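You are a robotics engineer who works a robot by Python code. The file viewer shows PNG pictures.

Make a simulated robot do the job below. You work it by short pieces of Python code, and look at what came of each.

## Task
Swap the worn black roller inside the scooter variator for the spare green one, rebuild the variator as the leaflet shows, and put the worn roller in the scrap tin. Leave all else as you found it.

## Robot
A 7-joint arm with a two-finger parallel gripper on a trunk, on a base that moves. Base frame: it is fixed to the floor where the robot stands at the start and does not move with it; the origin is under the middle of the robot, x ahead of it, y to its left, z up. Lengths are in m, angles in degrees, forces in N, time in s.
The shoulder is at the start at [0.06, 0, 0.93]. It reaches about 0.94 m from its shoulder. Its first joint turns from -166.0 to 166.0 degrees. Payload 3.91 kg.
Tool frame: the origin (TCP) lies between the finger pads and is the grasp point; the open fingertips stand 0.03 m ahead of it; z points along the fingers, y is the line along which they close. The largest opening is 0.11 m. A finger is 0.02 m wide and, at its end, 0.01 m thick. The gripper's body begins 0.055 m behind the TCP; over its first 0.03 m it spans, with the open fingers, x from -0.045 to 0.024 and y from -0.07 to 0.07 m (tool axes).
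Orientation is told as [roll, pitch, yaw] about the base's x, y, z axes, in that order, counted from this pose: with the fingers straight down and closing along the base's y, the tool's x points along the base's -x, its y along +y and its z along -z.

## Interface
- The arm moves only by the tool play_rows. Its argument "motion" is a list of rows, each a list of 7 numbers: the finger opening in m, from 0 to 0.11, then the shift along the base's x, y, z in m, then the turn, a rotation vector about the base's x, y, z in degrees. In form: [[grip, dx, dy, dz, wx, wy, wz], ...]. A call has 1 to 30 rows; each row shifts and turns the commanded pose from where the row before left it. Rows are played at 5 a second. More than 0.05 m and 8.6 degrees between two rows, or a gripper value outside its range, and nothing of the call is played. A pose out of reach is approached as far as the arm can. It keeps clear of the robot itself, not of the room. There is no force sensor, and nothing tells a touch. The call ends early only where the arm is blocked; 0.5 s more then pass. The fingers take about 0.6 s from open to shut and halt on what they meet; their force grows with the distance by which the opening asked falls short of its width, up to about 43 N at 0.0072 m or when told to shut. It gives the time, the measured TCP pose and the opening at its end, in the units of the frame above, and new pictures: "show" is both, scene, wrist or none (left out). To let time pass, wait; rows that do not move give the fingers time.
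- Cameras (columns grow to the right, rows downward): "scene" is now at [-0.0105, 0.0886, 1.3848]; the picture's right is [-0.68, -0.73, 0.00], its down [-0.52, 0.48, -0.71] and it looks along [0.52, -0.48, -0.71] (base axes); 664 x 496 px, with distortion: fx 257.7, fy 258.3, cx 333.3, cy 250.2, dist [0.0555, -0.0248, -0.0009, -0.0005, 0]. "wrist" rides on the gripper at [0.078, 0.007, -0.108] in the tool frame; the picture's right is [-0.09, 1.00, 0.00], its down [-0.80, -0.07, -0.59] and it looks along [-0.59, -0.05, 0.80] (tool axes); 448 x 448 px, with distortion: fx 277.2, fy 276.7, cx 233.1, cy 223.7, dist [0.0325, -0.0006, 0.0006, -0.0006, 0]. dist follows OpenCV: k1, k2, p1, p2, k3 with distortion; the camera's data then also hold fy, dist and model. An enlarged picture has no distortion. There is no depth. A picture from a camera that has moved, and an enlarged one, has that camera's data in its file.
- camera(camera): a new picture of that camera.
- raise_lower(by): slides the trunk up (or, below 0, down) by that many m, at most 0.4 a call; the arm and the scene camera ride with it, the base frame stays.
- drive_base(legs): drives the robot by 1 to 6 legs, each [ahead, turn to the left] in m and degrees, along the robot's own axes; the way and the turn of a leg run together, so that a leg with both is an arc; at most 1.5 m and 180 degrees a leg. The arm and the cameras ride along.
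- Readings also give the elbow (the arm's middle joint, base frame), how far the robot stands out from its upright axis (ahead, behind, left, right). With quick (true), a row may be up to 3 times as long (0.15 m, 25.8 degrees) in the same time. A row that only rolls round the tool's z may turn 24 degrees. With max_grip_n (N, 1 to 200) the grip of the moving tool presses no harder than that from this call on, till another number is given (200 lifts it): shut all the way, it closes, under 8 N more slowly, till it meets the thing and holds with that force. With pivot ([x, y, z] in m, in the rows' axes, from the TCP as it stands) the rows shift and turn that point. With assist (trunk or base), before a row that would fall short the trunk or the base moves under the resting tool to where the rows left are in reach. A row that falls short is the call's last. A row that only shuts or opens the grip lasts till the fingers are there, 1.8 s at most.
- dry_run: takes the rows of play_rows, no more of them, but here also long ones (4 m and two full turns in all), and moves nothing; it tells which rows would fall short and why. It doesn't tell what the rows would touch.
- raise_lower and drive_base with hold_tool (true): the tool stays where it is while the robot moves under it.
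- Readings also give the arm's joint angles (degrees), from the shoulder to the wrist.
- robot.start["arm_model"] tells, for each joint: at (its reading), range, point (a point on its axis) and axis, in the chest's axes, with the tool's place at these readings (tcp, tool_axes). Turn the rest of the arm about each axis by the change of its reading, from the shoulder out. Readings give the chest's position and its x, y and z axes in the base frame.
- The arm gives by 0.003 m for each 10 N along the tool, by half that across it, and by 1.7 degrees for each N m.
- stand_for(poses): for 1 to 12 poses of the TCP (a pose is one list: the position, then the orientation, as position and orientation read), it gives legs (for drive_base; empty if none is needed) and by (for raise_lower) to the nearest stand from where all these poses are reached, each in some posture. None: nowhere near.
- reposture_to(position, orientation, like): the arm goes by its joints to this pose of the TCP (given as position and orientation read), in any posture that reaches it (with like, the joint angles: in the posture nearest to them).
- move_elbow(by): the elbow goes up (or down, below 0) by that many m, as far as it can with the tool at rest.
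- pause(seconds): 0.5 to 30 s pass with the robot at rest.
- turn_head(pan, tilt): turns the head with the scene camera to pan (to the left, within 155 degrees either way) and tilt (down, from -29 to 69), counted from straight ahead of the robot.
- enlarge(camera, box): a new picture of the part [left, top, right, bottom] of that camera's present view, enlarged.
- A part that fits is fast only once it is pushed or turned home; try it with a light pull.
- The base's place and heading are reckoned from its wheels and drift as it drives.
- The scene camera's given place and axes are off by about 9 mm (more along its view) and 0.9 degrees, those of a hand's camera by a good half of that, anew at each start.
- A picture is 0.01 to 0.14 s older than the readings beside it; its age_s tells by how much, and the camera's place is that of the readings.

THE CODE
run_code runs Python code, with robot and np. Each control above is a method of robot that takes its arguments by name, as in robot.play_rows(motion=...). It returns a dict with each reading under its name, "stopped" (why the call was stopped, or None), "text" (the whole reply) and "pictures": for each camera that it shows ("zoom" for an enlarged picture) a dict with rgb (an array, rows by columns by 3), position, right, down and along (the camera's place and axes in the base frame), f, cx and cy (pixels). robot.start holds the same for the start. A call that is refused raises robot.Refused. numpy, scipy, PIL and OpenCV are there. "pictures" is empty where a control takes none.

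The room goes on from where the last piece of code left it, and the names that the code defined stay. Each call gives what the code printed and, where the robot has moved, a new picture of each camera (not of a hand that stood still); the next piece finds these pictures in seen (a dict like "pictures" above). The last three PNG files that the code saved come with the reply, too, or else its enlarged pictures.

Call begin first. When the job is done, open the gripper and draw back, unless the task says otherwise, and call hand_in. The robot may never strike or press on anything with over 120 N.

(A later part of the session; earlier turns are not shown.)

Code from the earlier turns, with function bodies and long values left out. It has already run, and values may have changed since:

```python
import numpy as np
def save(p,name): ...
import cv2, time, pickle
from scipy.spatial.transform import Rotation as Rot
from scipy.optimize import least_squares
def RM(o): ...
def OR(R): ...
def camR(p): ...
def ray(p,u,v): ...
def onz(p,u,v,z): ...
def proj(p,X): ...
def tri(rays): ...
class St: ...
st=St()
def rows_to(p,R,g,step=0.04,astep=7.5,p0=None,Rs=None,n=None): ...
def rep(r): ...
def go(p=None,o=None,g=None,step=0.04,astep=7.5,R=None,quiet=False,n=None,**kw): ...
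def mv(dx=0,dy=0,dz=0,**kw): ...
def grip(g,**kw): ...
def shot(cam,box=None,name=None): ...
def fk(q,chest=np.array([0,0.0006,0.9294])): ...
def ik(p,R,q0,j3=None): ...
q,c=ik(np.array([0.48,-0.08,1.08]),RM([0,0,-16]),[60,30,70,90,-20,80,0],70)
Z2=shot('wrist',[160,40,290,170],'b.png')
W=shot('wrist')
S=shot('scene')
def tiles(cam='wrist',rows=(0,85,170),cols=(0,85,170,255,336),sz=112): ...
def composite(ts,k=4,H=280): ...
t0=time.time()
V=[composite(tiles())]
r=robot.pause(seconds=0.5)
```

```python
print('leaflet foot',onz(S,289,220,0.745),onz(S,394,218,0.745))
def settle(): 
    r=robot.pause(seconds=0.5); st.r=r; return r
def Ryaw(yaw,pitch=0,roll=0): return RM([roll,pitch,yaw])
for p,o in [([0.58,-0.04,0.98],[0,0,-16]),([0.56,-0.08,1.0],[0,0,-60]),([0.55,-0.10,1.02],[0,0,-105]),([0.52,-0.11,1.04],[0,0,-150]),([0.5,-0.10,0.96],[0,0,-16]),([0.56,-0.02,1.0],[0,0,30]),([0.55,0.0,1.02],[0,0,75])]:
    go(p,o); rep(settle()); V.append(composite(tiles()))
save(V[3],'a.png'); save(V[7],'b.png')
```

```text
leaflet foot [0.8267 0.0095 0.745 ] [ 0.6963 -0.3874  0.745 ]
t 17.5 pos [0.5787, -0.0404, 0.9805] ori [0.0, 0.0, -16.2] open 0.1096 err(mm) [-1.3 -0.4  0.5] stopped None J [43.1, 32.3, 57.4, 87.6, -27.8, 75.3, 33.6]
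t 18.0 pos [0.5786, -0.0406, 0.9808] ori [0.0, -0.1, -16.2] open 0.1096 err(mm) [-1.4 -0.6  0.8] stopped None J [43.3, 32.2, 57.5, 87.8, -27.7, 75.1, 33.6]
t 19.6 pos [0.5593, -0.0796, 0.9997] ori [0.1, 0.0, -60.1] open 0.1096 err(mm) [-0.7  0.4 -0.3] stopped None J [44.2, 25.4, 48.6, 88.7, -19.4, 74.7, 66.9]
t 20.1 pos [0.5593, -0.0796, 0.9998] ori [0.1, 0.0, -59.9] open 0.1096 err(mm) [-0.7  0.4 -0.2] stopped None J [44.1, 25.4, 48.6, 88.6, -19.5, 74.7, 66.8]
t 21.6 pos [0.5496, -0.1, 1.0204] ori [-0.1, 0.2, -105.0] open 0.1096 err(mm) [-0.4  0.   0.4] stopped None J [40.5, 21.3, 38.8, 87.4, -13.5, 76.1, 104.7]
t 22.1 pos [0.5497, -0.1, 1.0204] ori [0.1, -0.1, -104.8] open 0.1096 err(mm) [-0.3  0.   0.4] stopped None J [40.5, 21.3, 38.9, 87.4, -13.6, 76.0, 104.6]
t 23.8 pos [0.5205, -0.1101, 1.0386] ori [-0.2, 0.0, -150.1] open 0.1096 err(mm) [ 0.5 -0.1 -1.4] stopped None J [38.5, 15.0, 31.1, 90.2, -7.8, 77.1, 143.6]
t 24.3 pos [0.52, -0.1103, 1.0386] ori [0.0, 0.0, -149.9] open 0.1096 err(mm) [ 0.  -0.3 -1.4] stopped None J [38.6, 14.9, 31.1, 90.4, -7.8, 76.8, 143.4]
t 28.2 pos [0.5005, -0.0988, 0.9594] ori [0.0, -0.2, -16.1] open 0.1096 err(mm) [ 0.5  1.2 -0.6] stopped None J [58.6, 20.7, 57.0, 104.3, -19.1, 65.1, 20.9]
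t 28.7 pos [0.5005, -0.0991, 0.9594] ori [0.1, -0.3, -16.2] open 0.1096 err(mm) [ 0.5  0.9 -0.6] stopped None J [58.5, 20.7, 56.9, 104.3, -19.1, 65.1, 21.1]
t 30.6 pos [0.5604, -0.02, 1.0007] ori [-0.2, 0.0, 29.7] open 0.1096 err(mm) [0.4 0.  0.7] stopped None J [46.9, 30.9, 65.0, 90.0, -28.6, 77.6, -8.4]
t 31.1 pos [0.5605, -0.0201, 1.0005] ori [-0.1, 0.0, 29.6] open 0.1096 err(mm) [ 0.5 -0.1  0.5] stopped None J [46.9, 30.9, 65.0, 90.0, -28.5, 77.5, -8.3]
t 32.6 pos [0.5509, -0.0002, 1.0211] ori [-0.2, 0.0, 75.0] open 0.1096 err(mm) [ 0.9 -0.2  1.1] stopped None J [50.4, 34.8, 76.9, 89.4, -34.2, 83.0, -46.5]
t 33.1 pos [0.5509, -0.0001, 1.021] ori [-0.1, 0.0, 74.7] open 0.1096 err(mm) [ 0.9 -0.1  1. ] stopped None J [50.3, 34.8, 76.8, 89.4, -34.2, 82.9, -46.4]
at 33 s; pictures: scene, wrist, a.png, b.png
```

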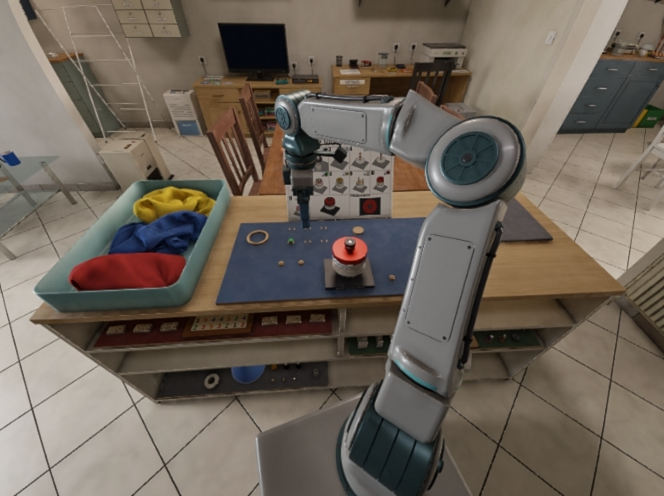

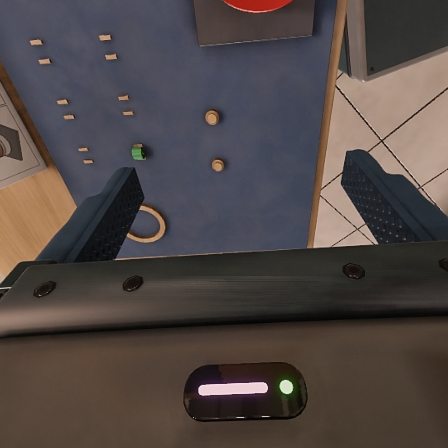

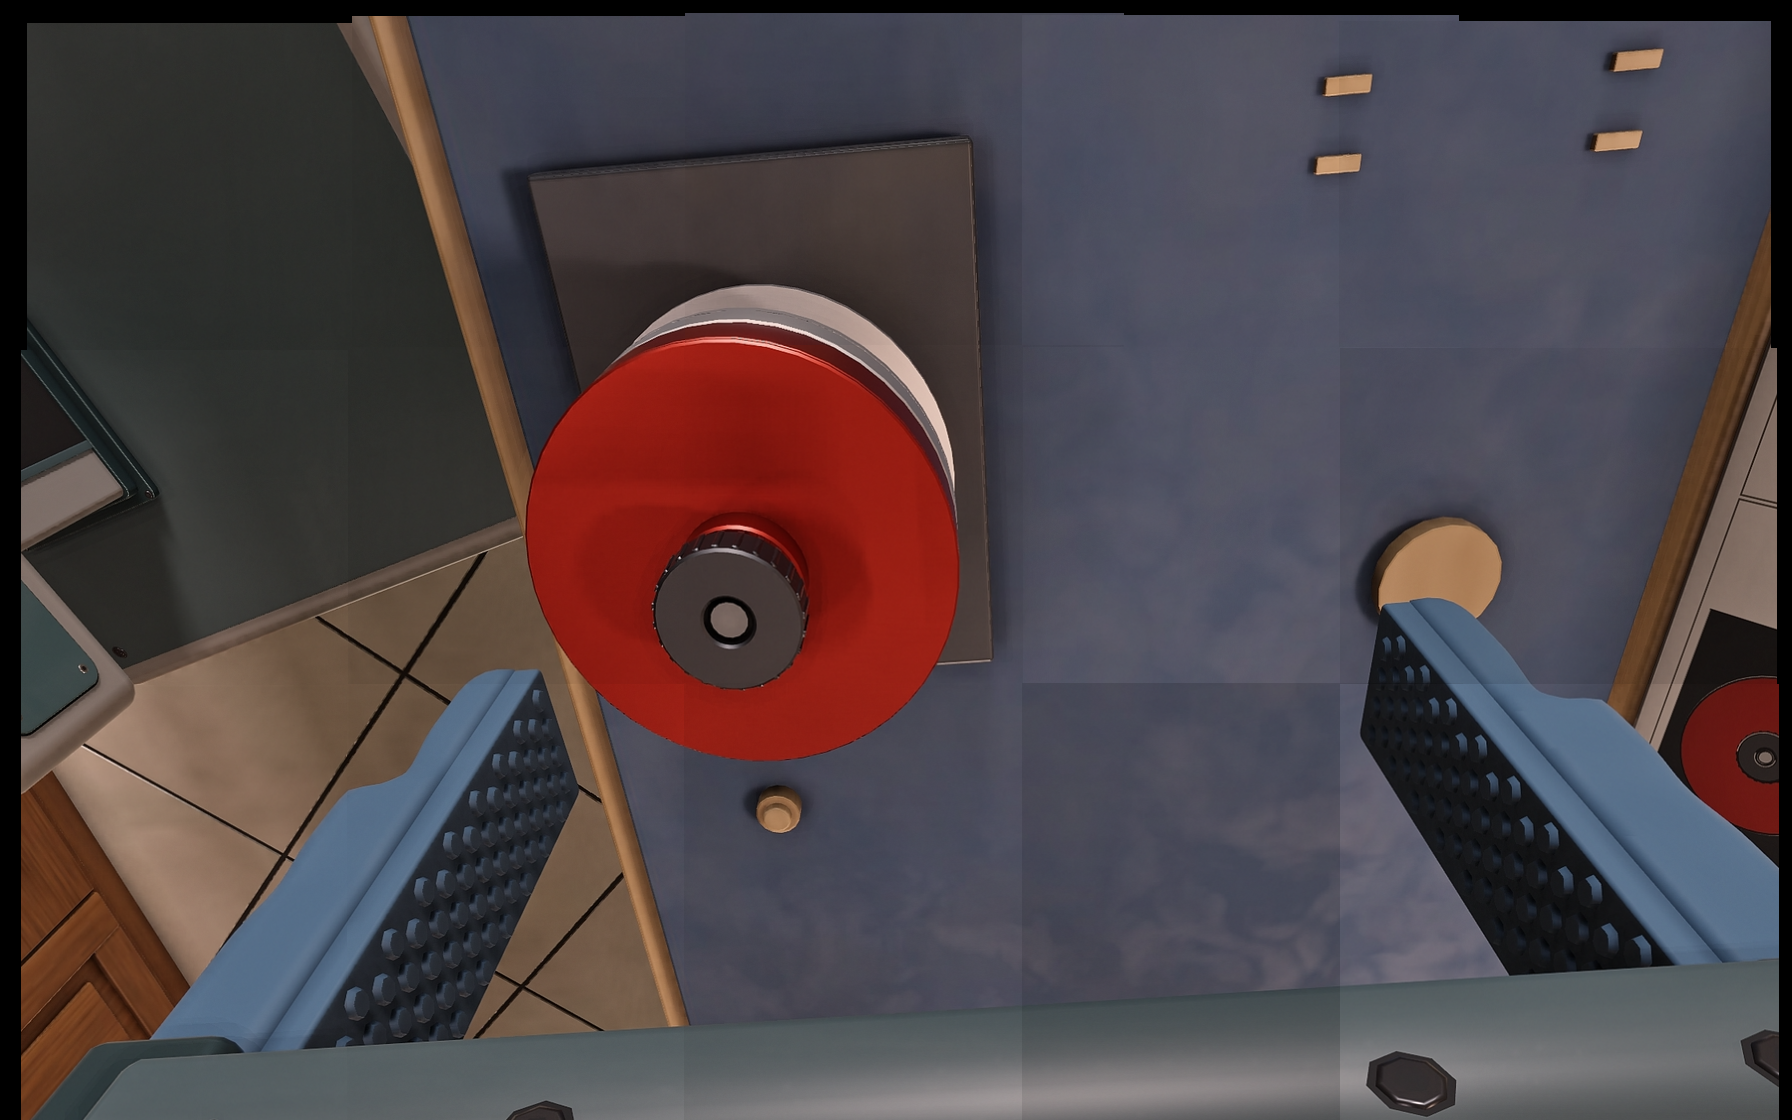

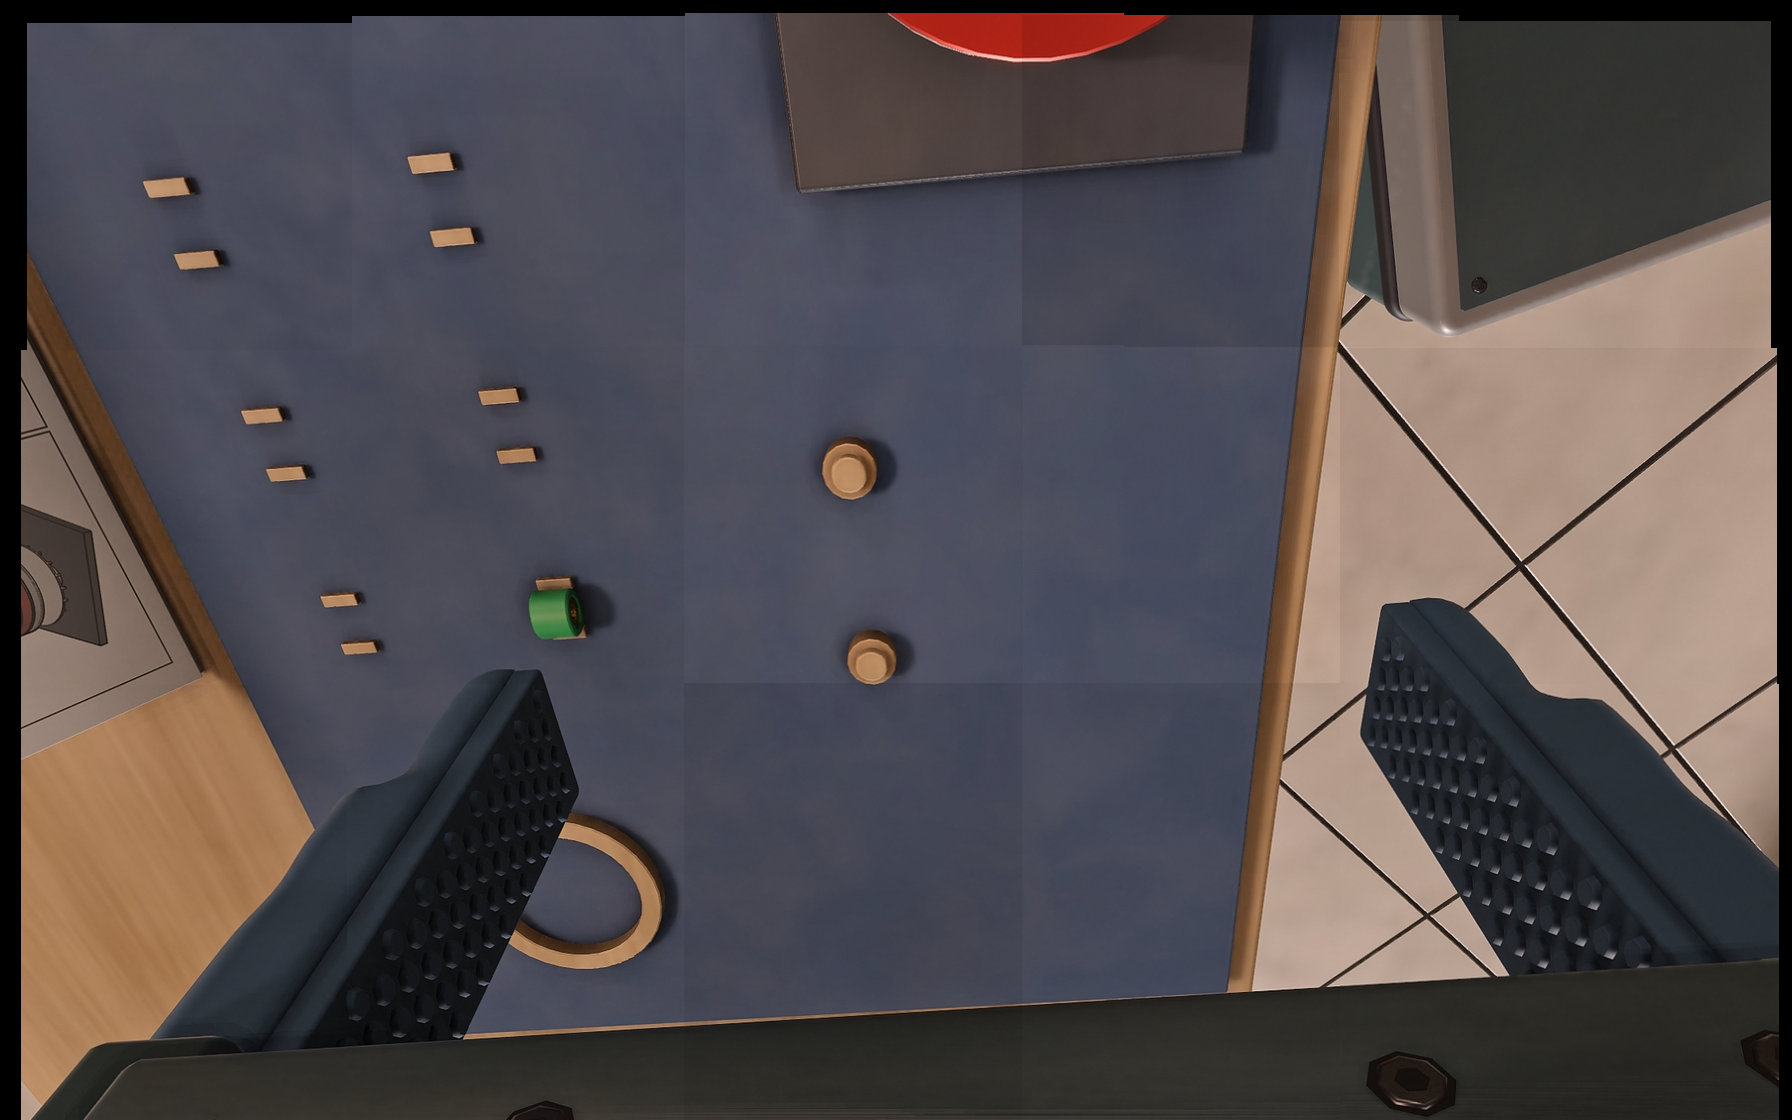

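```python
from scipy import ndimage as ndi
def wood_blobs(p):
    im=cv2.GaussianBlur(p['rgb'],(0,0),0.7).astype(int)
    m=(im[...,0]-im[...,2]>12)&(im[...,0]>im[...,1])&(im[...,1]>im[...,2])&(im[...,1]>0.5*im[...,0])
    m=ndi.binary_fill_holes(ndi.binary_opening(m,iterations=1))
    lab,n=ndi.label(m); out=[]
    for i,s in enumerate(ndi.find_objects(lab)):
        mm=lab[s]==i+1; a=mm.sum()
        if 80<a<40000:
            yy,xx=np.nonzero(mm); out.append((xx.mean()+s[1].start,yy.mean()+s[0].start,a))
    return np.array(out)
def shaft_blob(p,uv):
    im=cv2.GaussianBlur(p['rgb'],(0,0),0.7).astype(int); u,v=map(int,uv)
    if not(90<u<1700 and 90<v<950): return None
    sub=im[v-80:v+80,u-80:u+80]; g=sub.min(2); m=g>0.5*np.percentile(g,99.5)+15
    lab,n=ndi.label(ndi.binary_opening(m,iterations=3))
    if n==0: return None
    a=ndi.sum(m,lab,range(1,n+1)); i=np.argmax(a)+1
    yy,xx=np.nonzero(lab==i); return xx.mean()+u-80,yy.mean()+v-80,a.max()
F={}
px=dict(pegC=(490,356),pegA=(1297,509),pegB=(1472,492),disc=(811,877),s1=(1065,762),s2=(1105,759),s3=(1203,751),s4=(1243,748),t1=(1068,897),t2=(1105,894),t3=(1194,887),t4=(1231,884),t5=(1321,878),t6=(1359,875))
for k,uv in px.items(): F[k]=onz(V[0],*uv,0.752)
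F['shaft']=onz(V[0],866,526,0.88)
def gather(Vs,F,corr=lambda p:p,tol=35):
    obs=[]
    for i,p in enumerate(Vs):
        B=wood_blobs(p); q=corr(p); s=''
        for k,X in F.items():
            uv=proj(q,X)[0]
            if k=='shaft':
                b=shaft_blob(p,uv)
                if b is None: continue
            else:
                d=np.hypot(B[:,0]-uv[0],B[:,1]-uv[1]); j=d.argmin()
                if d[j]>tol: continue
                b=B[j]
            obs.append((i,k,b[0],b[1],b[2])); s+=f" {k}({b[0]-uv[0]:.0f},{b[1]-uv[1]:.0f};{b[2]:.0f})"
        print(i,s)
    return obs
obs=gather(V,F)
```

```text
0  pegC(-0,0;2497) pegA(-1,-0;2084) pegB(-1,0;2265) disc(0,1;5432) s1(-0,2;275) s2(0,2;273) s3(-1,2;297) s4(-0,1;310) t1(0,1;224) t2(0,2;205) t3(-0,1;231) t4(-0,2;238) t5(-0,1;258) t6(-1,1;253) shaft(-0,-0;739)
1  pegA(-9,-5;4298) pegB(-4,-6;4838) disc(3,8;7236) s1(-6,3;502) s2(-6,3;503) s3(-6,3;532) s4(-5,2;535) t1(-4,3;365) t2(-5,4;346) t3(-5,4;361) t4(-4,4;379) t5(-3,2;415) t6(-4,3;424) shaft(27,-49;352)
2  pegC(15,-2;2653) pegA(25,12;2923) disc(20,0;8247) s1(27,0;565) s2(28,-0;604) s3(30,0;736) s4(32,-1;798) t1(16,-6;84) t3(30,1;574) t4(32,1;625) t5(35,-1;776) t6(32,-3;587) shaft(-12,3;1327)
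3  pegC(27,-18;1759) shaft(9,-2;952)
4  shaft(19,-15;929)
5  pegC(-1,8;5077) pegA(10,6;4001) pegB(13,6;4445) disc(3,-7;4798) s1(6,9;429) s2(7,9;429) s3(6,9;474) s4(7,8;498) shaft(13,21;1885)
6  pegA(-18,-17;2935) pegB(-14,-14;2558) s1(-26,-9;539) s2(-24,-9;511) s3(-23,-8;469) s4(-21,-8;463) t3(-22,-5;382) t4(-21,-5;367) t5(-18,-6;352) t6(-18,-5;334)
7  s1(-22,13;821) s3(-18,10;632) t1(-24,14;785) t3(-21,12;620) t5(-16,11;514)
at 33 s; pictures: none, as the robot has not moved
```

```python
CAL=dict(wrist=np.zeros(6),scene=np.zeros(6))
def corr(p,c=None):
    c=CAL[p.get('cam','wrist')] if c is None else c
    Rc=camR(p); u,_,vt=np.linalg.svd(Rc); Rc=u@vt
    q=dict(p); q['position']=np.array(p['position'])+Rc@c[:3]; R=Rc@Rot.from_rotvec(c[3:]).as_matrix()
    q['right'],q['down'],q['along']=R.T; return q
def pj(p,X):
    c=(np.atleast_2d(X)-p['position'])@camR(p); return np.stack([p['f']*c[:,0]/c[:,2]+p['cx'],p.get('fy',p['f'])*c[:,1]/c[:,2]+p['cy']],1)
def bundle(Vs,F,obs,sp=0.00025,sa=0.1):
    keys=[k for k in F if sum(o[1]==k for o in obs)>=2]; nv=len(Vs)
    obs=[o for o in obs if o[1] in keys]
    x0=np.r_[CAL['wrist'],np.zeros(6*nv),np.concatenate([F[k] for k in keys])]
    def res(x,raw=False):
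        c=x[:6]; d=x[6:6+6*nv].reshape(nv,6); P=dict(zip(keys,x[6+6*nv:].reshape(-1,3)))
        qs=[]
        for i,p in enumerate(Vs):
            q=corr(p,c); Rd=Rot.from_rotvec(d[i,3:]).as_matrix(); piv=p['tp']+np.array([0,0,0.1])
            q['position']=piv+Rd@(q['position']-piv)+d[i,:3]
            q['right'],q['down'],q['along']=(Rd@camR(q)).T; qs.append(q)
        e=[(pj(qs[i],P[k])[0]-[u,v])/(1.5 if k.startswith('peg') else 0.6) for i,k,u,v,a in obs]
        if raw: return e,d,P
        return np.r_[np.concatenate(e),(d[:,:3]/sp).ravel(),(d[:,3:]/np.radians(sa)).ravel(),c[:3]/0.005,c[3:]/0.01]
    s=least_squares(res,x0,loss='soft_l1',x_scale=0.001,f_scale=1.5)
    e,d,P=res(s.x,True); cov=np.linalg.inv(s.jac.T@s.jac); sd=np.sqrt(np.diag(cov))
    print('cal',s.x[:3]*1000,np.degrees(s.x[3:6]),'sd',sd[:3]*1000,np.degrees(sd[3:6]))
    print(np.c_[d[:,:3]*1000,np.degrees(d[:,3:])].round(2))
    bad=[(o[0],o[1],np.round(x,1)) for o,x in zip(obs,e) if np.linalg.norm(x)>3]; print('bad',bad,'med',np.median(np.linalg.norm(e,axis=1)))
    return s.x[:6],P,[o for o,x in zip(obs,e) if np.linalg.norm(x)<=4]
obs=[o for o in obs if not(o[0]==1 and o[1]=='shaft')]
c,P,ok=bundle(V,F,obs); CAL['wrist']=c; F.update(P)
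obs=gather(V,F,corr,tol=15)
obs=[o for o in obs if not(o[0]==1 and o[1]=='shaft')]
c,P,ok=bundle(V,F,obs); c,P,ok=bundle(V,P,ok); CAL['wrist']=c; F.update(P)
for k in F: print(k,F[k])
```

```text
cal [-3.5214 -0.4919 10.251 ] [-0.8401  0.3674 -0.1561] sd [0.6061 4.2638 5.8541] [0.1576 0.2066 0.2459]
[[ 0.2   0.17  0.05  0.01 -0.01  0.04]
 [ 0.3   0.17  0.01  0.23 -0.19  0.  ]
 [ 0.11  0.   -0.09  0.05 -0.02  0.03]
 [-0.19  0.02  0.05  0.01  0.16  0.  ]
 [-0.03  0.16 -0.01  0.14  0.02 -0.01]
 [-0.21 -0.36 -0.04 -0.12 -0.11  0.04]
 [ 0.05  0.03 -0.    0.   -0.06  0.06]
 [-0.21 -0.31  0.03 -2.1   0.29 -0.49]]
bad [(1, 'disc', array([-1.4, -3.5])), (2, 'pegA', array([  0.3, -12.8])), (2, 'disc', array([16.3, -4.1])), (2, 't1', array([17.1, 11. ])), (2, 't6', array([0.8, 3.3])), (5, 'disc', array([ 0.2, 12.2])), (7, 't1', array([ 2.9, -1. ])), (7, 't5', array([-0.9,  6.6]))] med 0.7060847103583687
0  pegC(-0,-1;2497) pegA(-0,-1;2084) pegB(-1,0;2265) disc(0,-1;5432) s1(-1,-1;275) s2(-1,-0;273) s3(-1,-0;297) s4(-1,-0;310) t1(-1,0;224) t2(-1,0;205) t3(-1,-0;231) t4(-1,-0;238) t5(-1,-0;258) t6(-2,-0;253) shaft(-2,-1;739)
1  pegA(-6,-4;4298) pegB(-8,-3;4838) disc(-5,1;7236) s1(-6,-3;502) s2(-6,-3;503) s3(-6,-3;532) s4(-6,-3;535) t1(-6,-2;365) t2(-5,-2;346) t3(-6,-2;361) t4(-5,-3;379) t5(-5,-3;415) t6(-5,-2;424) shaft(-17,-8;2736)
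2  pegC(-1,-0;2653) disc(-11,3;8247) s1(-1,1;565) s2(-1,1;604) s3(-1,1;736) s4(-1,1;798) t1(-11,-6;84) t3(-1,1;574) t4(-1,1;625) t5(-1,1;776) t6(-2,-1;587) shaft(-2,0;1330)
3  pegC(3,-1;1759) disc(-6,-5;9447) s1(8,-3;901) s2(9,-4;994) t1(8,-3;957) t2(11,-4;1037) shaft(4,-1;952)
4  pegC(2,1;1827) shaft(4,1;914)
5  pegC(1,-3;5077) pegA(4,-3;4001) pegB(4,-2;4445) disc(2,-10;4798) s1(2,-2;429) s2(2,-1;429) s3(2,-2;474) s4(2,-2;498) shaft(5,-2;1885)
6  pegA(1,-1;2935) pegB(1,-1;2558) disc(-6,-10;17290) s1(-0,-2;539) s2(-0,-2;511) s3(-0,-1;469) s4(0,-1;463) t3(0,-1;382) t4(-0,-1;367) t5(0,-1;352) t6(-1,-1;334)
7  pegA(4,-8;2833) pegB(4,-8;2249) s1(4,-11;894) s2(4,-10;821) s3(3,-9;682) s4(4,-9;632) t1(5,-10;892) t2(3,-10;785) t3(4,-9;673) t4(4,-9;620) t5(3,-8;553) t6(-2,-9;514)
cal [-4.5829  3.9231  4.3335] [-0.9916  0.5209 -0.365 ] sd [0.4433 3.674  4.9246] [0.1179 0.1788 0.2156]
[[ 0.14  0.17 -0.06  0.03  0.09 -0.02]
 [ 0.18  0.17  0.1   0.29 -0.09 -0.04]
 [-0.09  0.02  0.15  0.1  -0.06  0.01]
 [-0.05  0.   -0.07 -0.07  0.17  0.01]
 [ 0.01 -0.06 -0.   -0.02 -0.02  0.01]
 [-0.16 -0.18 -0.   -0.16 -0.03  0.  ]
 [-0.05 -0.18 -0.38 -0.05  0.1   0.04]
 [ 0.03  0.05  0.18  0.03 -0.14  0.01]]
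bad [(0, 'disc', array([-2.9, -1. ])), (1, 'disc', array([-14.7,  -5.7])), (2, 'disc', array([ 3. , -2.4])), (2, 't1', array([15.5,  9.5])), (2, 't6', array([4.5, 4. ])), (3, 'disc', array([ 0.6, 16.5])), (5, 'disc', array([-0.4, 16.5])), (6, 'disc', array([2.7, 1.6]))] med 0.5151730083992194
cal [-4.0663  4.0669  4.8543] [-0.93    0.3401 -0.2129] sd [0.4201 3.7885 5.0957] [0.1091 0.1736 0.2174]
[[ 0.13  0.26 -0.08  0.05  0.05  0.  ]
 [ 0.17  0.19  0.04  0.21 -0.12  0.05]
 [-0.05  0.11  0.29  0.06 -0.03 -0.01]
 [-0.09 -0.08 -0.09 -0.07  0.18 -0.02]
 [ 0.   -0.02 -0.   -0.01 -0.01  0.  ]
 [-0.11 -0.41 -0.03 -0.05 -0.02 -0.05]
 [-0.09 -0.16 -0.22 -0.06  0.09  0.01]
 [ 0.05  0.03  0.12  0.01 -0.14  0.02]]
bad [] med 0.35405585439581055
pegC [ 0.4377 -0.2311  0.7665]
pegA [0.5911 0.0218 0.7665]
pegB [0.6084 0.0844 0.7663]
disc [ 0.6846 -0.2226  0.7646]
s1 [ 0.668  -0.0916  0.7645]
s2 [ 0.6726 -0.0747  0.7647]
s3 [ 0.684  -0.0341  0.7647]
s4 [ 0.6887 -0.0171  0.7645]
t1 [ 0.7399 -0.1115  0.7648]
t2 [ 0.7443 -0.0946  0.7655]
t3 [ 0.7554 -0.054   0.7656]
t4 [ 0.7603 -0.0372  0.7654]
t5 [0.7714 0.0034 0.7654]
t6 [0.7761 0.0203 0.7655]
shaft [ 0.4978 -0.1075  0.9028]
at 33 s; pictures: none, as the robot has not moved
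```

```python
for p,o in [([0.55,-0.07,1.02],[0,-25,-16]),([0.58,-0.05,1.0],[0,25,-16]),([0.58,-0.08,1.01],[30,0,-16]),([0.57,-0.02,1.01],[-30,0,-16])]:
    go(p,o); rep(settle()); V.append(composite(tiles()))
go([0.52,-0.08,1.03],[0,0,-16])
obs=gather(V,F,corr,tol=30)
```

```text
t 36.2 pos [0.5496, -0.0703, 1.019] ori [0.2, -25.3, -16.3] open 0.1096 err(mm) [-0.4 -0.3 -1. ] stopped None J [62.6, 9.7, 62.1, 107.7, -20.4, 44.5, 25.3]
t 36.7 pos [0.5497, -0.0705, 1.0188] ori [0.1, -25.2, -16.1] open 0.1096 err(mm) [-0.3 -0.5 -1.2] stopped None J [62.6, 9.7, 62.1, 107.7, -20.4, 44.5, 25.2]
t 38.5 pos [0.5796, -0.0492, 0.9999] ori [-0.2, 25.0, -16.2] open 0.1096 err(mm) [-0.4  0.8 -0.1] stopped None J [32.7, 44.8, 51.7, 64.1, -21.7, 107.4, 29.9]
t 39.0 pos [0.5799, -0.0492, 0.9995] ori [-0.3, 24.9, -16.2] open 0.1096 err(mm) [-0.1  0.8 -0.5] stopped None J [32.7, 44.7, 51.7, 64.1, -21.7, 107.3, 29.9]
t 40.6 pos [0.5822, -0.0805, 1.0101] ori [29.9, 0.2, -16.3] open 0.1096 err(mm) [ 2.2 -0.5  0.1] stopped None J [63.1, 38.5, 68.9, 86.5, -7.0, 69.5, 16.4]
t 41.1 pos [0.582, -0.08, 1.0102] ori [29.9, 0.3, -16.3] open 0.1096 err(mm) [2.  0.  0.2] stopped None J [63.0, 38.5, 68.8, 86.4, -7.0, 69.5, 16.4]
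t 43.1 pos [0.5704, -0.0196, 1.0086] ori [-30.1, -0.3, -16.4] open 0.1096 err(mm) [ 0.4  0.4 -1.4] stopped None J [22.0, 32.1, 46.6, 81.7, -45.5, 96.7, 43.7]
t 43.6 pos [0.5707, -0.0194, 1.0083] ori [-29.9, -0.3, -16.3] open 0.1096 err(mm) [ 0.7  0.6 -1.7] stopped None J [22.1, 32.1, 46.6, 81.7, -45.5, 96.6, 43.6]
t 44.8 pos [0.5205, -0.0815, 1.0286] ori [0.2, 0.0, -15.9] open 0.1096 err(mm) [ 0.5 -1.5 -1.4] stopped None J [55.6, 20.3, 58.9, 93.0, -17.5, 76.7, 21.6]
0  pegC(-1,1;2497) pegA(-1,1;2084) pegB(-1,2;2265) disc(-0,1;5432) s1(-1,1;275) s2(-1,1;273) s3(-1,1;297) s4(-1,1;310) t1(-1,1;224) t2(-1,1;205) t3(-1,1;231) t4(-1,1;238) t5(-1,1;258) t6(-1,1;253) shaft(-3,1;739)
1  pegA(-7,-1;4298) pegB(-7,-1;4838) disc(7,3;7236) s1(-5,-1;502) s2(-5,-1;503) s3(-5,-1;532) s4(-5,-1;535) t1(-5,-1;365) t2(-5,-1;346) t3(-5,-1;361) t4(-5,-1;379) t5(-5,-1;415) t6(-5,-1;424) shaft(-12,-1;2752)
2  pegC(1,0;2653) pegA(-4,21;2923) disc(-0,-0;8247) s1(-1,1;565) s2(-2,1;604) s3(-2,1;736) s4(-2,1;798) t1(-12,-6;84) t3(-2,1;574) t4(-2,1;625) t5(-3,1;776) t6(-7,-2;587) shaft(-0,1;1327)
3  pegC(2,-2;1759) disc(8,-16;9447) s1(5,-4;901) s2(5,-4;994) t1(6,-4;957) t2(6,-4;1037) shaft(3,-3;952)
4  pegC(-0,0;1827) shaft(-0,-0;915)
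5  pegC(2,-0;5077) pegA(3,-2;4001) pegB(3,-2;4445) disc(1,-15;4798) s1(2,-0;429) s2(2,-0;429) s3(2,-1;474) s4(2,-1;498) shaft(4,-1;1885)
6  pegA(1,3;2935) pegB(0,3;2558) disc(1,2;17290) s1(1,3;539) s2(1,3;511) s3(1,3;469) s4(1,3;463) t3(1,2;382) t4(0,2;367) t5(1,2;352) t6(1,2;334)
7  pegA(2,-2;2833) pegB(2,-2;2249) s1(3,-2;894) s2(3,-2;821) s3(3,-2;682) s4(3,-2;632) t1(4,-2;892) t2(3,-2;785) t3(3,-2;673) t4(3,-2;620) t5(3,-2;553) t6(3,-2;514)
8  disc(2,1;9482) s1(1,1;558) s2(1,1;570) s3(1,0;603) s4(1,1;621) t1(1,1;351) t2(1,0;346) t3(1,0;374) t4(1,0;376) t5(1,0;414) t6(1,-0;428)
9  pegC(0,-2;3142) pegA(0,-3;2693) s1(-1,-5;398) s2(-1,-5;405) s3(-0,-4;446) s4(-0,-4;452) shaft(-1,-4;559)
10  pegA(6,-2;3527) pegB(6,-2;3129) s1(5,-1;542) s2(4,-1;524) s3(5,-1;501) s4(5,-1;491) t1(4,-0;399) t2(4,-0;365) t3(4,-0;364) t4(4,-0;361) t5(4,-0;350) t6(4,-0;342) shaft(8,-3;4024)
11  pegC(-23,-8;330) pegA(-4,1;5192) disc(-1,-0;6581) s1(-1,-0;491) s2(-1,-0;506) t1(-1,-1;362) t2(-1,-1;359) t3(-1,-1;408) t4(-1,-1;426) shaft(-1,3;1131)
at 45 s; pictures: scene, wrist, 232_zoom.png, 233_zoom.png, 234_zoom.png
```

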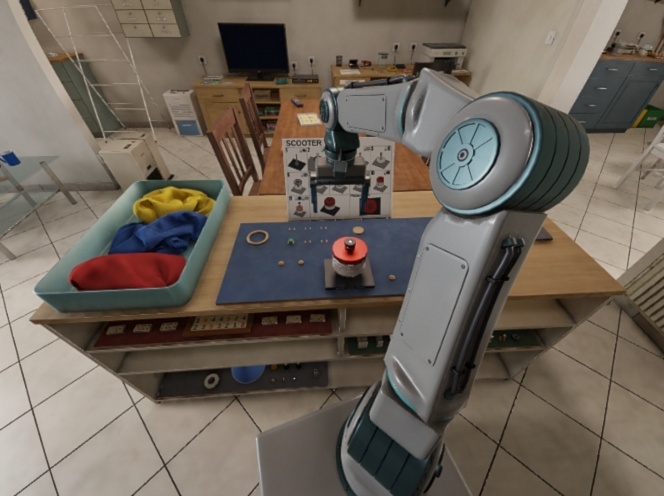

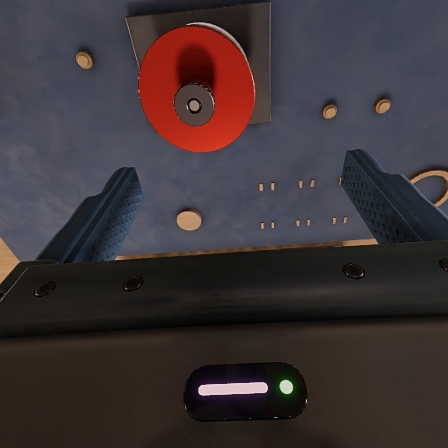

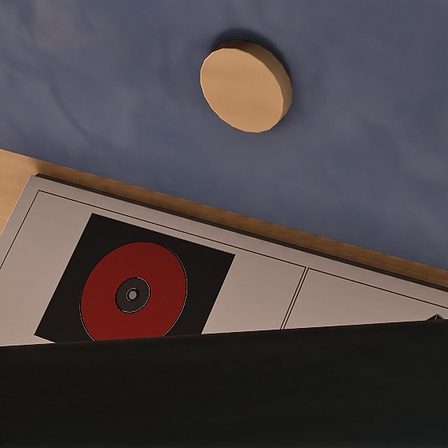

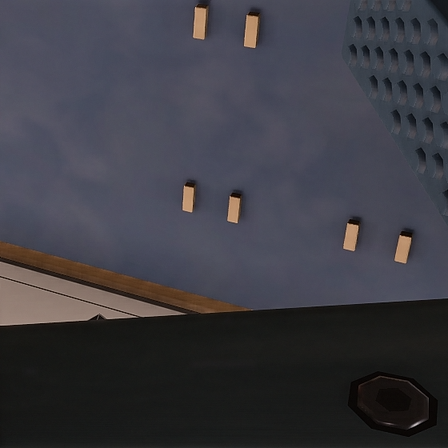

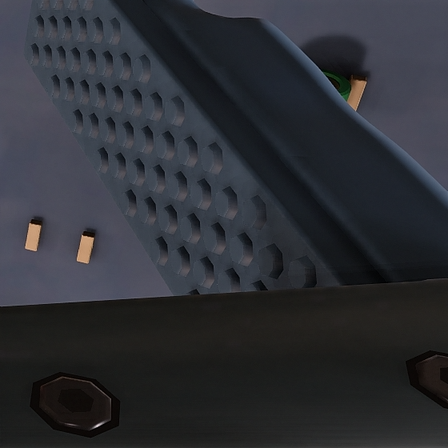

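```python
obs=[o for o in obs if (o[0],o[1]) not in [(1,'shaft'),(1,'disc'),(2,'pegA'),(2,'t1'),(2,'t6'),(3,'disc'),(5,'disc'),(11,'pegC'),(10,'shaft')]]
c,P,ok=bundle(V,F,obs,sp=0.0002); c,P,ok=bundle(V,P,ok,sp=0.0002); CAL['wrist']=c; F.update(P)
for k in F: print(k,F[k])
# camera in the tool frame
Ts=[]
for p in V:
    q=corr(p); Ts.append(np.r_[p['tR'].T@(q['position']-p['tp']),Rot.from_matrix(p['tR'].T@camR(q)).as_rotvec()])
Ts=np.array(Ts); print(Ts.mean(0),Ts.std(0))
TC=Ts.mean(0); RC=Rot.from_rotvec(TC[3:]).as_matrix()
def toolcam(p):
    q=dict(p); q['position']=TC[:3]; q['right'],q['down'],q['along']=RC.T; return q
q=toolcam(V[0])
def ony(q,u,v,y):
    o,d=ray(q,u,v); return o+d*(y-o[1])/d[1]
for uv,y in [((540,671),-0.0548),((579,790),-0.0548),((1382,605),0.0548),((1361,736),0.0548),((465,1035),-0.0548),((1508,970),0.0548)]:
    print(uv,ony(q,*uv,y))
```

```text
cal [-3.8203  4.5439  3.7838] [-0.9735  0.188  -0.082 ] sd [0.2699 0.403  0.703 ] [0.0664 0.0803 0.0937]
[[ 0.13  0.22 -0.08  0.12  0.07  0.03]
 [ 0.11  0.12  0.04  0.24 -0.13  0.06]
 [ 0.    0.05  0.15  0.07 -0.04  0.01]
 [-0.03 -0.06 -0.14 -0.1   0.19 -0.02]
 [-0.01 -0.03  0.01 -0.03 -0.    0.02]
 [-0.1  -0.24  0.   -0.01 -0.   -0.04]
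 [-0.05 -0.09 -0.18 -0.05  0.13  0.03]
 [ 0.01  0.04  0.1   0.02 -0.1   0.02]
 [ 0.01 -0.04  0.   -0.06 -0.01 -0.06]
 [ 0.03  0.06  0.11  0.02 -0.13 -0.01]
 [ 0.05 -0.06 -0.12 -0.12 -0.    0.02]
 [-0.17  0.02  0.09  0.02  0.04 -0.07]]
bad [(0, 'shaft', array([3. , 0.4]))] med 0.37976912888889425
cal [-3.8203  4.5439  3.7838] [-0.9735  0.188  -0.082 ] sd [0.2699 0.403  0.703 ] [0.0664 0.0803 0.0937]
[[ 0.13  0.22 -0.08  0.12  0.07  0.03]
 [ 0.11  0.12  0.04  0.24 -0.13  0.06]
 [ 0.    0.05  0.15  0.07 -0.04  0.01]
 [-0.03 -0.06 -0.14 -0.1   0.19 -0.02]
 [-0.01 -0.03  0.01 -0.03 -0.    0.02]
 [-0.1  -0.24  0.   -0.01 -0.   -0.04]
 [-0.05 -0.09 -0.18 -0.05  0.13  0.03]
 [ 0.01  0.04  0.1   0.02 -0.1   0.02]
 [ 0.01 -0.04  0.   -0.06 -0.01 -0.06]
 [ 0.03  0.06  0.11  0.02 -0.13 -0.01]
 [ 0.05 -0.06 -0.12 -0.12 -0.    0.02]
 [-0.17  0.02  0.09  0.02  0.04 -0.07]]
bad [(0, 'shaft', array([3. , 0.4]))] med 0.3797691431140531
pegC [ 0.4372 -0.231   0.7674]
pegA [0.5909 0.0214 0.7687]
pegB [0.6083 0.0838 0.7685]
disc [ 0.6834 -0.2225  0.7669]
s1 [ 0.6675 -0.092   0.7663]
s2 [ 0.6721 -0.0751  0.7665]
s3 [ 0.6836 -0.0345  0.7665]
s4 [ 0.6884 -0.0177  0.7662]
t1 [ 0.7391 -0.1121  0.7667]
t2 [ 0.7439 -0.0953  0.767 ]
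t3 [ 0.7551 -0.0547  0.7669]
t4 [ 0.7599 -0.0379  0.767 ]
t5 [0.7711 0.0026 0.7671]
t6 [0.7761 0.0195 0.7669]
shaft [ 0.4977 -0.1074  0.9038]
[ 0.0722  0.0027 -0.108  -0.4961 -0.5378  1.5914] [0.0005 0.001  0.0008 0.0017 0.0015 0.0014]
(540, 671) [ 0.0107 -0.0548  0.0275]
(579, 790) [-0.008  -0.0548  0.0275]
(1382, 605) [0.0114 0.0548 0.0255]
(1361, 736) [-0.0072  0.0548  0.0251]
(465, 1035) [-0.0083 -0.0548 -0.0219]
(1508, 970) [-0.0071  0.0548 -0.0233]
at 45 s; pictures: none, as the robot has not moved
```

```python
print(np.c_[(Ts[:,:3]-TC[:3])*1000,np.degrees(Ts[:,3:]-TC[3:])].round(2))
for i in range(4):
    r=robot.pause(seconds=0.5); st.r=r; p=shot('wrist')
    print(r['position'],r['orientation'],p['position'],p['along'],(p['tR'].T@(p['position']-p['tp'])*1000).round(2))
```

```text
[[ 0.1   0.06  0.24 -0.08 -0.12  0.03]
 [-0.25 -1.5   1.64 -0.14 -0.1   0.02]
 [-0.07 -0.01  0.19 -0.08 -0.08  0.02]
 [ 1.    0.42 -0.51  0.09  0.19  0.13]
 [-0.15 -1.65 -1.1   0.04  0.05  0.12]
 [-0.35  1.84 -0.9   0.2  -0.04 -0.09]
 [-0.98  1.04  0.19  0.    0.08  0.  ]
 [ 0.24 -0.45  1.48 -0.05  0.03 -0.19]
 [-0.5   0.03 -0.88 -0.1  -0.07 -0.03]
 [ 0.42 -0.62  0.3   0.   -0.01 -0.01]
 [ 0.8   1.21  0.   -0.04  0.1   0.02]
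 [-0.26 -0.38 -0.66  0.15 -0.02 -0.02]]
[0.5204, -0.0818, 1.0287] [0.1, 0.0, -15.9] [ 0.4477 -0.0527  1.1375] [ 0.5552 -0.2118 -0.8043] [  77.89    8.26 -108.79]
[0.5204, -0.0818, 1.0287] [0.1, 0.0, -15.9] [ 0.4472 -0.0527  1.1369] [ 0.5558 -0.2099 -0.8044] [  78.37    8.12 -108.19]
[0.5204, -0.0818, 1.0287] [0.1, 0.0, -15.9] [ 0.4472 -0.0527  1.1369] [ 0.5558 -0.21   -0.8044] [  78.37    8.12 -108.19]
[0.5204, -0.0818, 1.0287] [0.1, 0.0, -15.9] [ 0.4472 -0.0527  1.1369] [ 0.5558 -0.21   -0.8044] [  78.37    8.12 -108.19]
at 47 s; pictures: scene, wrist
```

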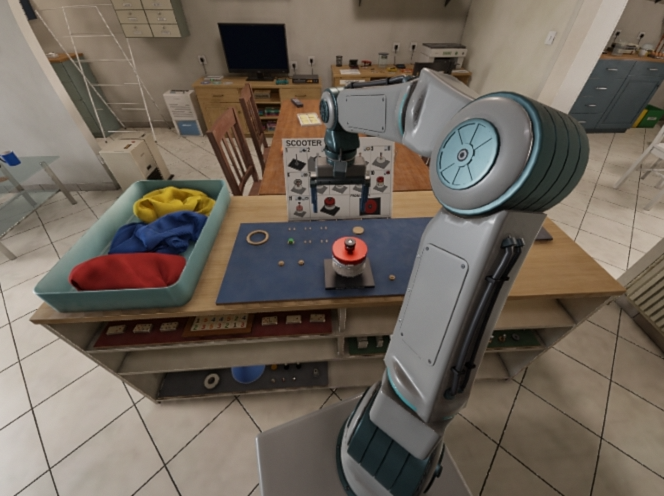

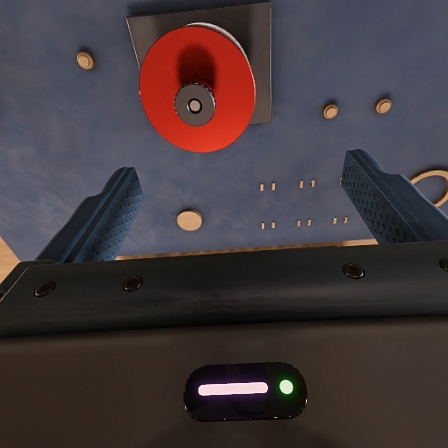

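```python
CMD=[([0.48,-0.08,1.08],[0,0,-16]),([0.58,-0.04,0.98],[0,0,-16]),([0.56,-0.08,1.0],[0,0,-60]),([0.55,-0.10,1.02],[0,0,-105]),([0.52,-0.11,1.04],[0,0,-150]),([0.5,-0.10,0.96],[0,0,-16]),([0.56,-0.02,1.0],[0,0,30]),([0.55,0.0,1.02],[0,0,75]),([0.55,-0.07,1.02],[0,-25,-16]),([0.58,-0.05,1.0],[0,25,-16]),([0.58,-0.08,1.01],[30,0,-16]),([0.57,-0.02,1.01],[-30,0,-16])]
def camfrom(p,tp,tR,TCx=None):
    T=TC if TCx is None else TCx
    q=dict(p); q['position']=tp+tR@T[:3]; q['right'],q['down'],q['along']=(tR@Rot.from_rotvec(T[3:]).as_matrix()).T; return q
def toolfrom(q):
    tR=camR(q)@RC.T; return q['position']-tR@TC[:3],tR
def bundle2(poses,obs,sp,sa):
    keys=list(F); nv=len(V)
    x0=np.r_[TC,np.zeros(6*nv),np.concatenate([F[k] for k in keys])]
    def res(x,raw=False):
        T=x[:6]; d=x[6:6+6*nv].reshape(nv,6); P=dict(zip(keys,x[6+6*nv:].reshape(-1,3)))
        qs=[camfrom(V[i],poses[i][0]+d[i,:3],Rot.from_rotvec(d[i,3:]).as_matrix()@poses[i][1],T) for i in range(nv)]
        e=[(pj(qs[i],P[k])[0]-[u,v])/(1.0 if k.startswith('peg') else 0.3) for i,k,u,v,a in obs]
        if raw: return e,d,P
        return np.r_[np.concatenate(e),(d[:,:3]/sp).ravel(),(d[:,3:]/np.radians(sa)).ravel()]
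    s=least_squares(res,x0,loss='soft_l1',x_scale=0.001,f_scale=2)
    e,d,P=res(s.x,True); D=np.c_[d[:,:3]*1000,np.degrees(d[:,3:])]
    print('T',s.x[:3]*1000,np.degrees(s.x[3:6]-TC[3:]),'rms',np.sqrt((D**2).mean(0)).round(2),'cost',s.cost,'shaft',P['shaft'],'s1',P['s1'])
    return s.x[:6],D,P
pc=[(np.array(a),RM(b)) for a,b in CMD]; pr=[(p['tp'],p['tR']) for p in V]; pv=[toolfrom(corr(p)) for p in V]
for nm,ps in (('cmd',pc),('read',pr),('cam',pv)):
    print(nm); T_,D_,P_=bundle2(ps,ok,0.001,0.2); print(D_.round(2))
```

```text
cmd
T [  71.7305    2.5408 -108.0811] [0.1062 0.0064 0.1382] rms [0.6  0.57 0.49 0.07 0.08 0.13] cost 27.41357019858263 shaft [ 0.4971 -0.1084  0.9035] s1 [ 0.6675 -0.0927  0.7641]
[[ 0.07  0.23  0.42 -0.01 -0.01 -0.07]
 [-0.41 -0.99  0.05  0.07 -0.03 -0.06]
 [-0.21  0.21  0.77  0.06  0.06  0.19]
 [ 0.15 -0.22  0.35  0.03  0.01  0.29]
 [-0.69 -0.24  0.25 -0.01  0.01  0.05]
 [ 0.49  1.32 -0.2   0.01 -0.07 -0.  ]
 [-0.81  0.14 -1.04  0.04  0.05 -0.13]
 [ 0.91 -0.45  0.02 -0.02 -0.03  0.02]
 [-0.23 -0.67 -0.23 -0.13 -0.17  0.07]
 [-0.52  0.11  0.45 -0.16 -0.07  0.04]
 [ 1.24  0.08 -0.63  0.07  0.19 -0.11]
 [ 0.16  0.56 -0.29  0.07  0.04 -0.21]]
read
T [  71.7624    2.1311 -107.4366] [ 0.0136  0.1378 -0.1705] rms [0.57 0.28 0.72 0.06 0.07 0.06] cost 25.150234712551097 shaft [ 0.4976 -0.1084  0.9025] s1 [ 0.6682 -0.0924  0.7635]
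[[ 0.03  0.39  0.08 -0.04 -0.01 -0.06]
 [ 1.11 -0.34 -0.77  0.08 -0.03 -0.03]
 [ 0.55 -0.08  0.68 -0.03  0.02 -0.08]
 [ 0.52  0.03 -0.3   0.1  -0.03 -0.06]
 [-0.59  0.16  0.24 -0.01  0.04  0.03]
 [ 0.23  0.36  0.19 -0.04  0.13 -0.  ]
 [-1.07  0.28 -1.49  0.1   0.02  0.09]
 [ 0.34 -0.21 -0.69 -0.02  0.01  0.14]
 [-0.11 -0.18  0.71 -0.04 -0.1  -0.03]
 [-0.14 -0.51  0.66 -0.09 -0.15  0.01]
 [-0.3  -0.15 -0.51  0.09  0.05  0.06]
 [-0.57  0.25  1.01 -0.02  0.05 -0.03]]
cam
T [  71.755     2.5414 -108.1972] [ 0.0183  0.0768 -0.1417] rms [0.5  0.57 0.7  0.06 0.06 0.03] cost 25.085281902755042 shaft [ 0.4978 -0.1076  0.9046] s1 [ 0.6675 -0.0919  0.7664]
[[ 0.43  0.89 -0.23 -0.    0.1   0.01]
 [ 0.82  1.05  0.55  0.12  0.05  0.03]
 [ 0.23  0.43  0.9   0.04  0.05 -0.04]
 [-0.69 -0.51 -0.42 -0.06  0.08 -0.01]
 [ 0.02 -0.23  0.06 -0.04 -0.02  0.02]
 [ 0.06 -0.66 -0.23  0.06 -0.   -0.04]
 [-1.01 -0.77 -1.26  0.02 -0.06  0.07]
 [ 0.26  0.24  0.37 -0.06 -0.02 -0.02]
 [ 0.24 -0.04 -0.27 -0.05 -0.02 -0.03]
 [-0.09  0.24  0.84 -0.07 -0.15 -0.02]
 [ 0.24 -0.59 -1.2  -0.   -0.01  0.04]
 [-0.61  0.02  0.73  0.03  0.   -0.03]]
at 47 s; pictures: none, as the robot has not moved
```

```python
def avgpose(L):
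    return np.mean([a for a,b in L],0),Rot.from_matrix([b for a,b in L]).mean().as_matrix()
pm=[avgpose([a,b,c_]) for a,b,c_ in zip(pc,pr,pv)]
T_,D_,P_=bundle2(pm,ok,0.0005,0.1); print(D_.round(2))
TCold=TC.copy(); RCold=RC.copy()
TC=T_; RC=Rot.from_rotvec(TC[3:]).as_matrix(); F.update(P_)
VQ=[camfrom(V[i],pm[i][0]+D_[i,:3]/1000,Rot.from_rotvec(D_[i,3:],degrees=True).as_matrix()@pm[i][1]) for i in range(len(V))]
for k in F: print(k,F[k])
def tool_from_given(p):
    q=corr(p); tR=camR(q)@RCold.T; return q['position']-tR@TCold[:3],tR
def best(p):
    tp,tR=avgpose([tool_from_given(p),(p['tp'],p['tR']),(p['cp'],p['cR'])]); q=camfrom(p,tp,tR); q['bp']=tp;q['bR']=tR; return q
def shot(cam,box=None,name=None):
    if box is None: p=robot.camera(camera=cam)['pictures'][cam]
    else: p=robot.enlarge(camera=cam,box=[float(b) for b in box])['pictures']['zoom']
    p['tp']=np.array(st.r['position']); p['tR']=RM(st.r['orientation']); p['cp']=st.p.copy(); p['cR']=st.R.copy(); p['cam']=cam
    if name: save(p,name)
    return p
def composite(ts,k=4,H=280):
    f=277.2*k; cx=233.1*k; cy=223.7*k
    im=np.zeros((H*k,448*k,3),np.uint8)
    for t in ts:
        s=f/t['f']; M=np.array([[s,0,cx-s*t['cx']],[0,s,cy-s*t['cy']]])
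        w=cv2.warpAffine(t['rgb'].astype(np.uint8),M,(448*k,H*k),flags=cv2.INTER_LINEAR)
        mk=np.zeros(t['rgb'].shape[:2],np.uint8); mk[3:-3,3:-3]=255
        m=cv2.warpAffine(mk,M,(448*k,H*k))>254
        im[m]=w[m]
    p={a:b for a,b in ts[0].items() if a in('position','right','down','along','tp','tR','cp','cR','cam')}
    p.update(rgb=im,f=f,cx=cx,cy=cy); return p
# scene calibration
ZS=[shot('scene',[270,215,380,297]),shot('scene',[320,215,430,297])]
so=[]
for p in ZS:
    B=wood_blobs(p)
    for k,X in F.items():
        uv=pj(p,X)[0]; print(k,uv.round(),end='; ')
    print(); print(B.round(1))
save(ZS[0],'a.png'); save(ZS[1],'b.png')
```

```text
T [  71.7485    2.4462 -107.6824] [ 0.0425  0.0665 -0.0466] rms [0.34 0.21 0.44 0.04 0.05 0.04] cost 30.81365769782699 shaft [ 0.4975 -0.1082  0.9032] s1 [ 0.6677 -0.0923  0.7647]
[[ 0.09  0.42  0.01 -0.    0.01 -0.03]
 [ 0.4   0.01 -0.05  0.06 -0.02 -0.02]
 [ 0.11  0.15  0.64  0.02  0.02  0.04]
 [ 0.04 -0.19 -0.15  0.02  0.03  0.07]
 [-0.35 -0.11  0.13 -0.01  0.02  0.01]
 [ 0.16  0.31 -0.06  0.02 -0.01 -0.01]
 [-0.75 -0.11 -1.02  0.05  0.06  0.01]
 [ 0.46 -0.09 -0.07 -0.05 -0.02  0.05]
 [-0.01 -0.32  0.18 -0.07 -0.07 -0.  ]
 [-0.08 -0.16  0.58 -0.08 -0.09  0.  ]
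 [ 0.24 -0.11 -0.62  0.01  0.07 -0.01]
 [-0.42  0.22  0.23  0.03 -0.   -0.08]]
pegC [ 0.4371 -0.2316  0.767 ]
pegA [0.5908 0.0213 0.767 ]
pegB [0.6082 0.084  0.7666]
disc [ 0.6836 -0.2227  0.7658]
s1 [ 0.6677 -0.0923  0.7647]
s2 [ 0.6723 -0.0753  0.7648]
s3 [ 0.6839 -0.0346  0.7646]
s4 [ 0.6887 -0.0177  0.7643]
t1 [ 0.7397 -0.1124  0.7649]
t2 [ 0.7444 -0.0955  0.765 ]
t3 [ 0.7557 -0.0548  0.7649]
t4 [ 0.7605 -0.0379  0.7649]
t5 [0.7719 0.0029 0.7647]
t6 [0.7766 0.0198 0.7647]
shaft [ 0.4975 -0.1082  0.9032]
pegC [737. 341.]; pegA [186. 259.]; pegB [ 66. 266.]; disc [529.  61.]; s1 [339. 126.]; s2 [309. 127.]; s3 [238. 131.]; s4 [208. 133.]; t1 [332.  46.]; t2 [304.  47.]; t3 [237.  51.]; t4 [209.  52.]; t5 [141.  56.]; t6 [112.  57.]; shaft [484. 126.]; 
[[  293.7    18.2 22318. ]
 [  530.6    95.2  2664. ]
 [  335.4    79.2    95. ]
 [  307.7    80.2    94. ]
 [  240.6    82.4   100. ]
 [  212.7    83.4    99. ]
 [  145.3    85.7   102. ]
 [  117.2    86.8   104. ]
 [  470.1   203.7 20674. ]
 [  340.6   158.5   116. ]
 [  311.4   159.5   115. ]
 [  240.4   161.9   114. ]
 [  210.6   163.2   115. ]
 [  140.    166.3    94. ]
 [  108.8   168.3    90. ]
 [  123.7   165.4   115. ]
 [  471.2   344.3 24464. ]
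 [  186.7   288.7   832. ]
 [   67.    293.7   852. ]
 [  570.3   492.8  1971. ]]
pegC [438. 342.]; pegA [-116.  259.]; pegB [-237.  266.]; disc [229.  60.]; s1 [ 37. 125.]; s2 [  8. 127.]; s3 [-64. 130.]; s4 [-94. 132.]; t1 [31. 46.]; t2 [ 3. 47.]; t3 [-65.  50.]; t4 [-93.  52.]; t5 [-161.   55.]; t6 [-190.   56.]; shaft [183. 125.]; 
[[  287.6    12.7 15999. ]
 [  230.3    94.7  2688. ]
 [   34.4    78.6    96. ]
 [    6.4    79.6    96. ]
 [  169.6   203.7 20907. ]
 [   39.5   158.3   114. ]
 [   10.    159.2   115. ]
 [  170.3   344.9 24788. ]
 [  434.4   379.8   933. ]
 [  380.2   490.9  3936. ]]
at 47 s; pictures: a.png, b.png
```

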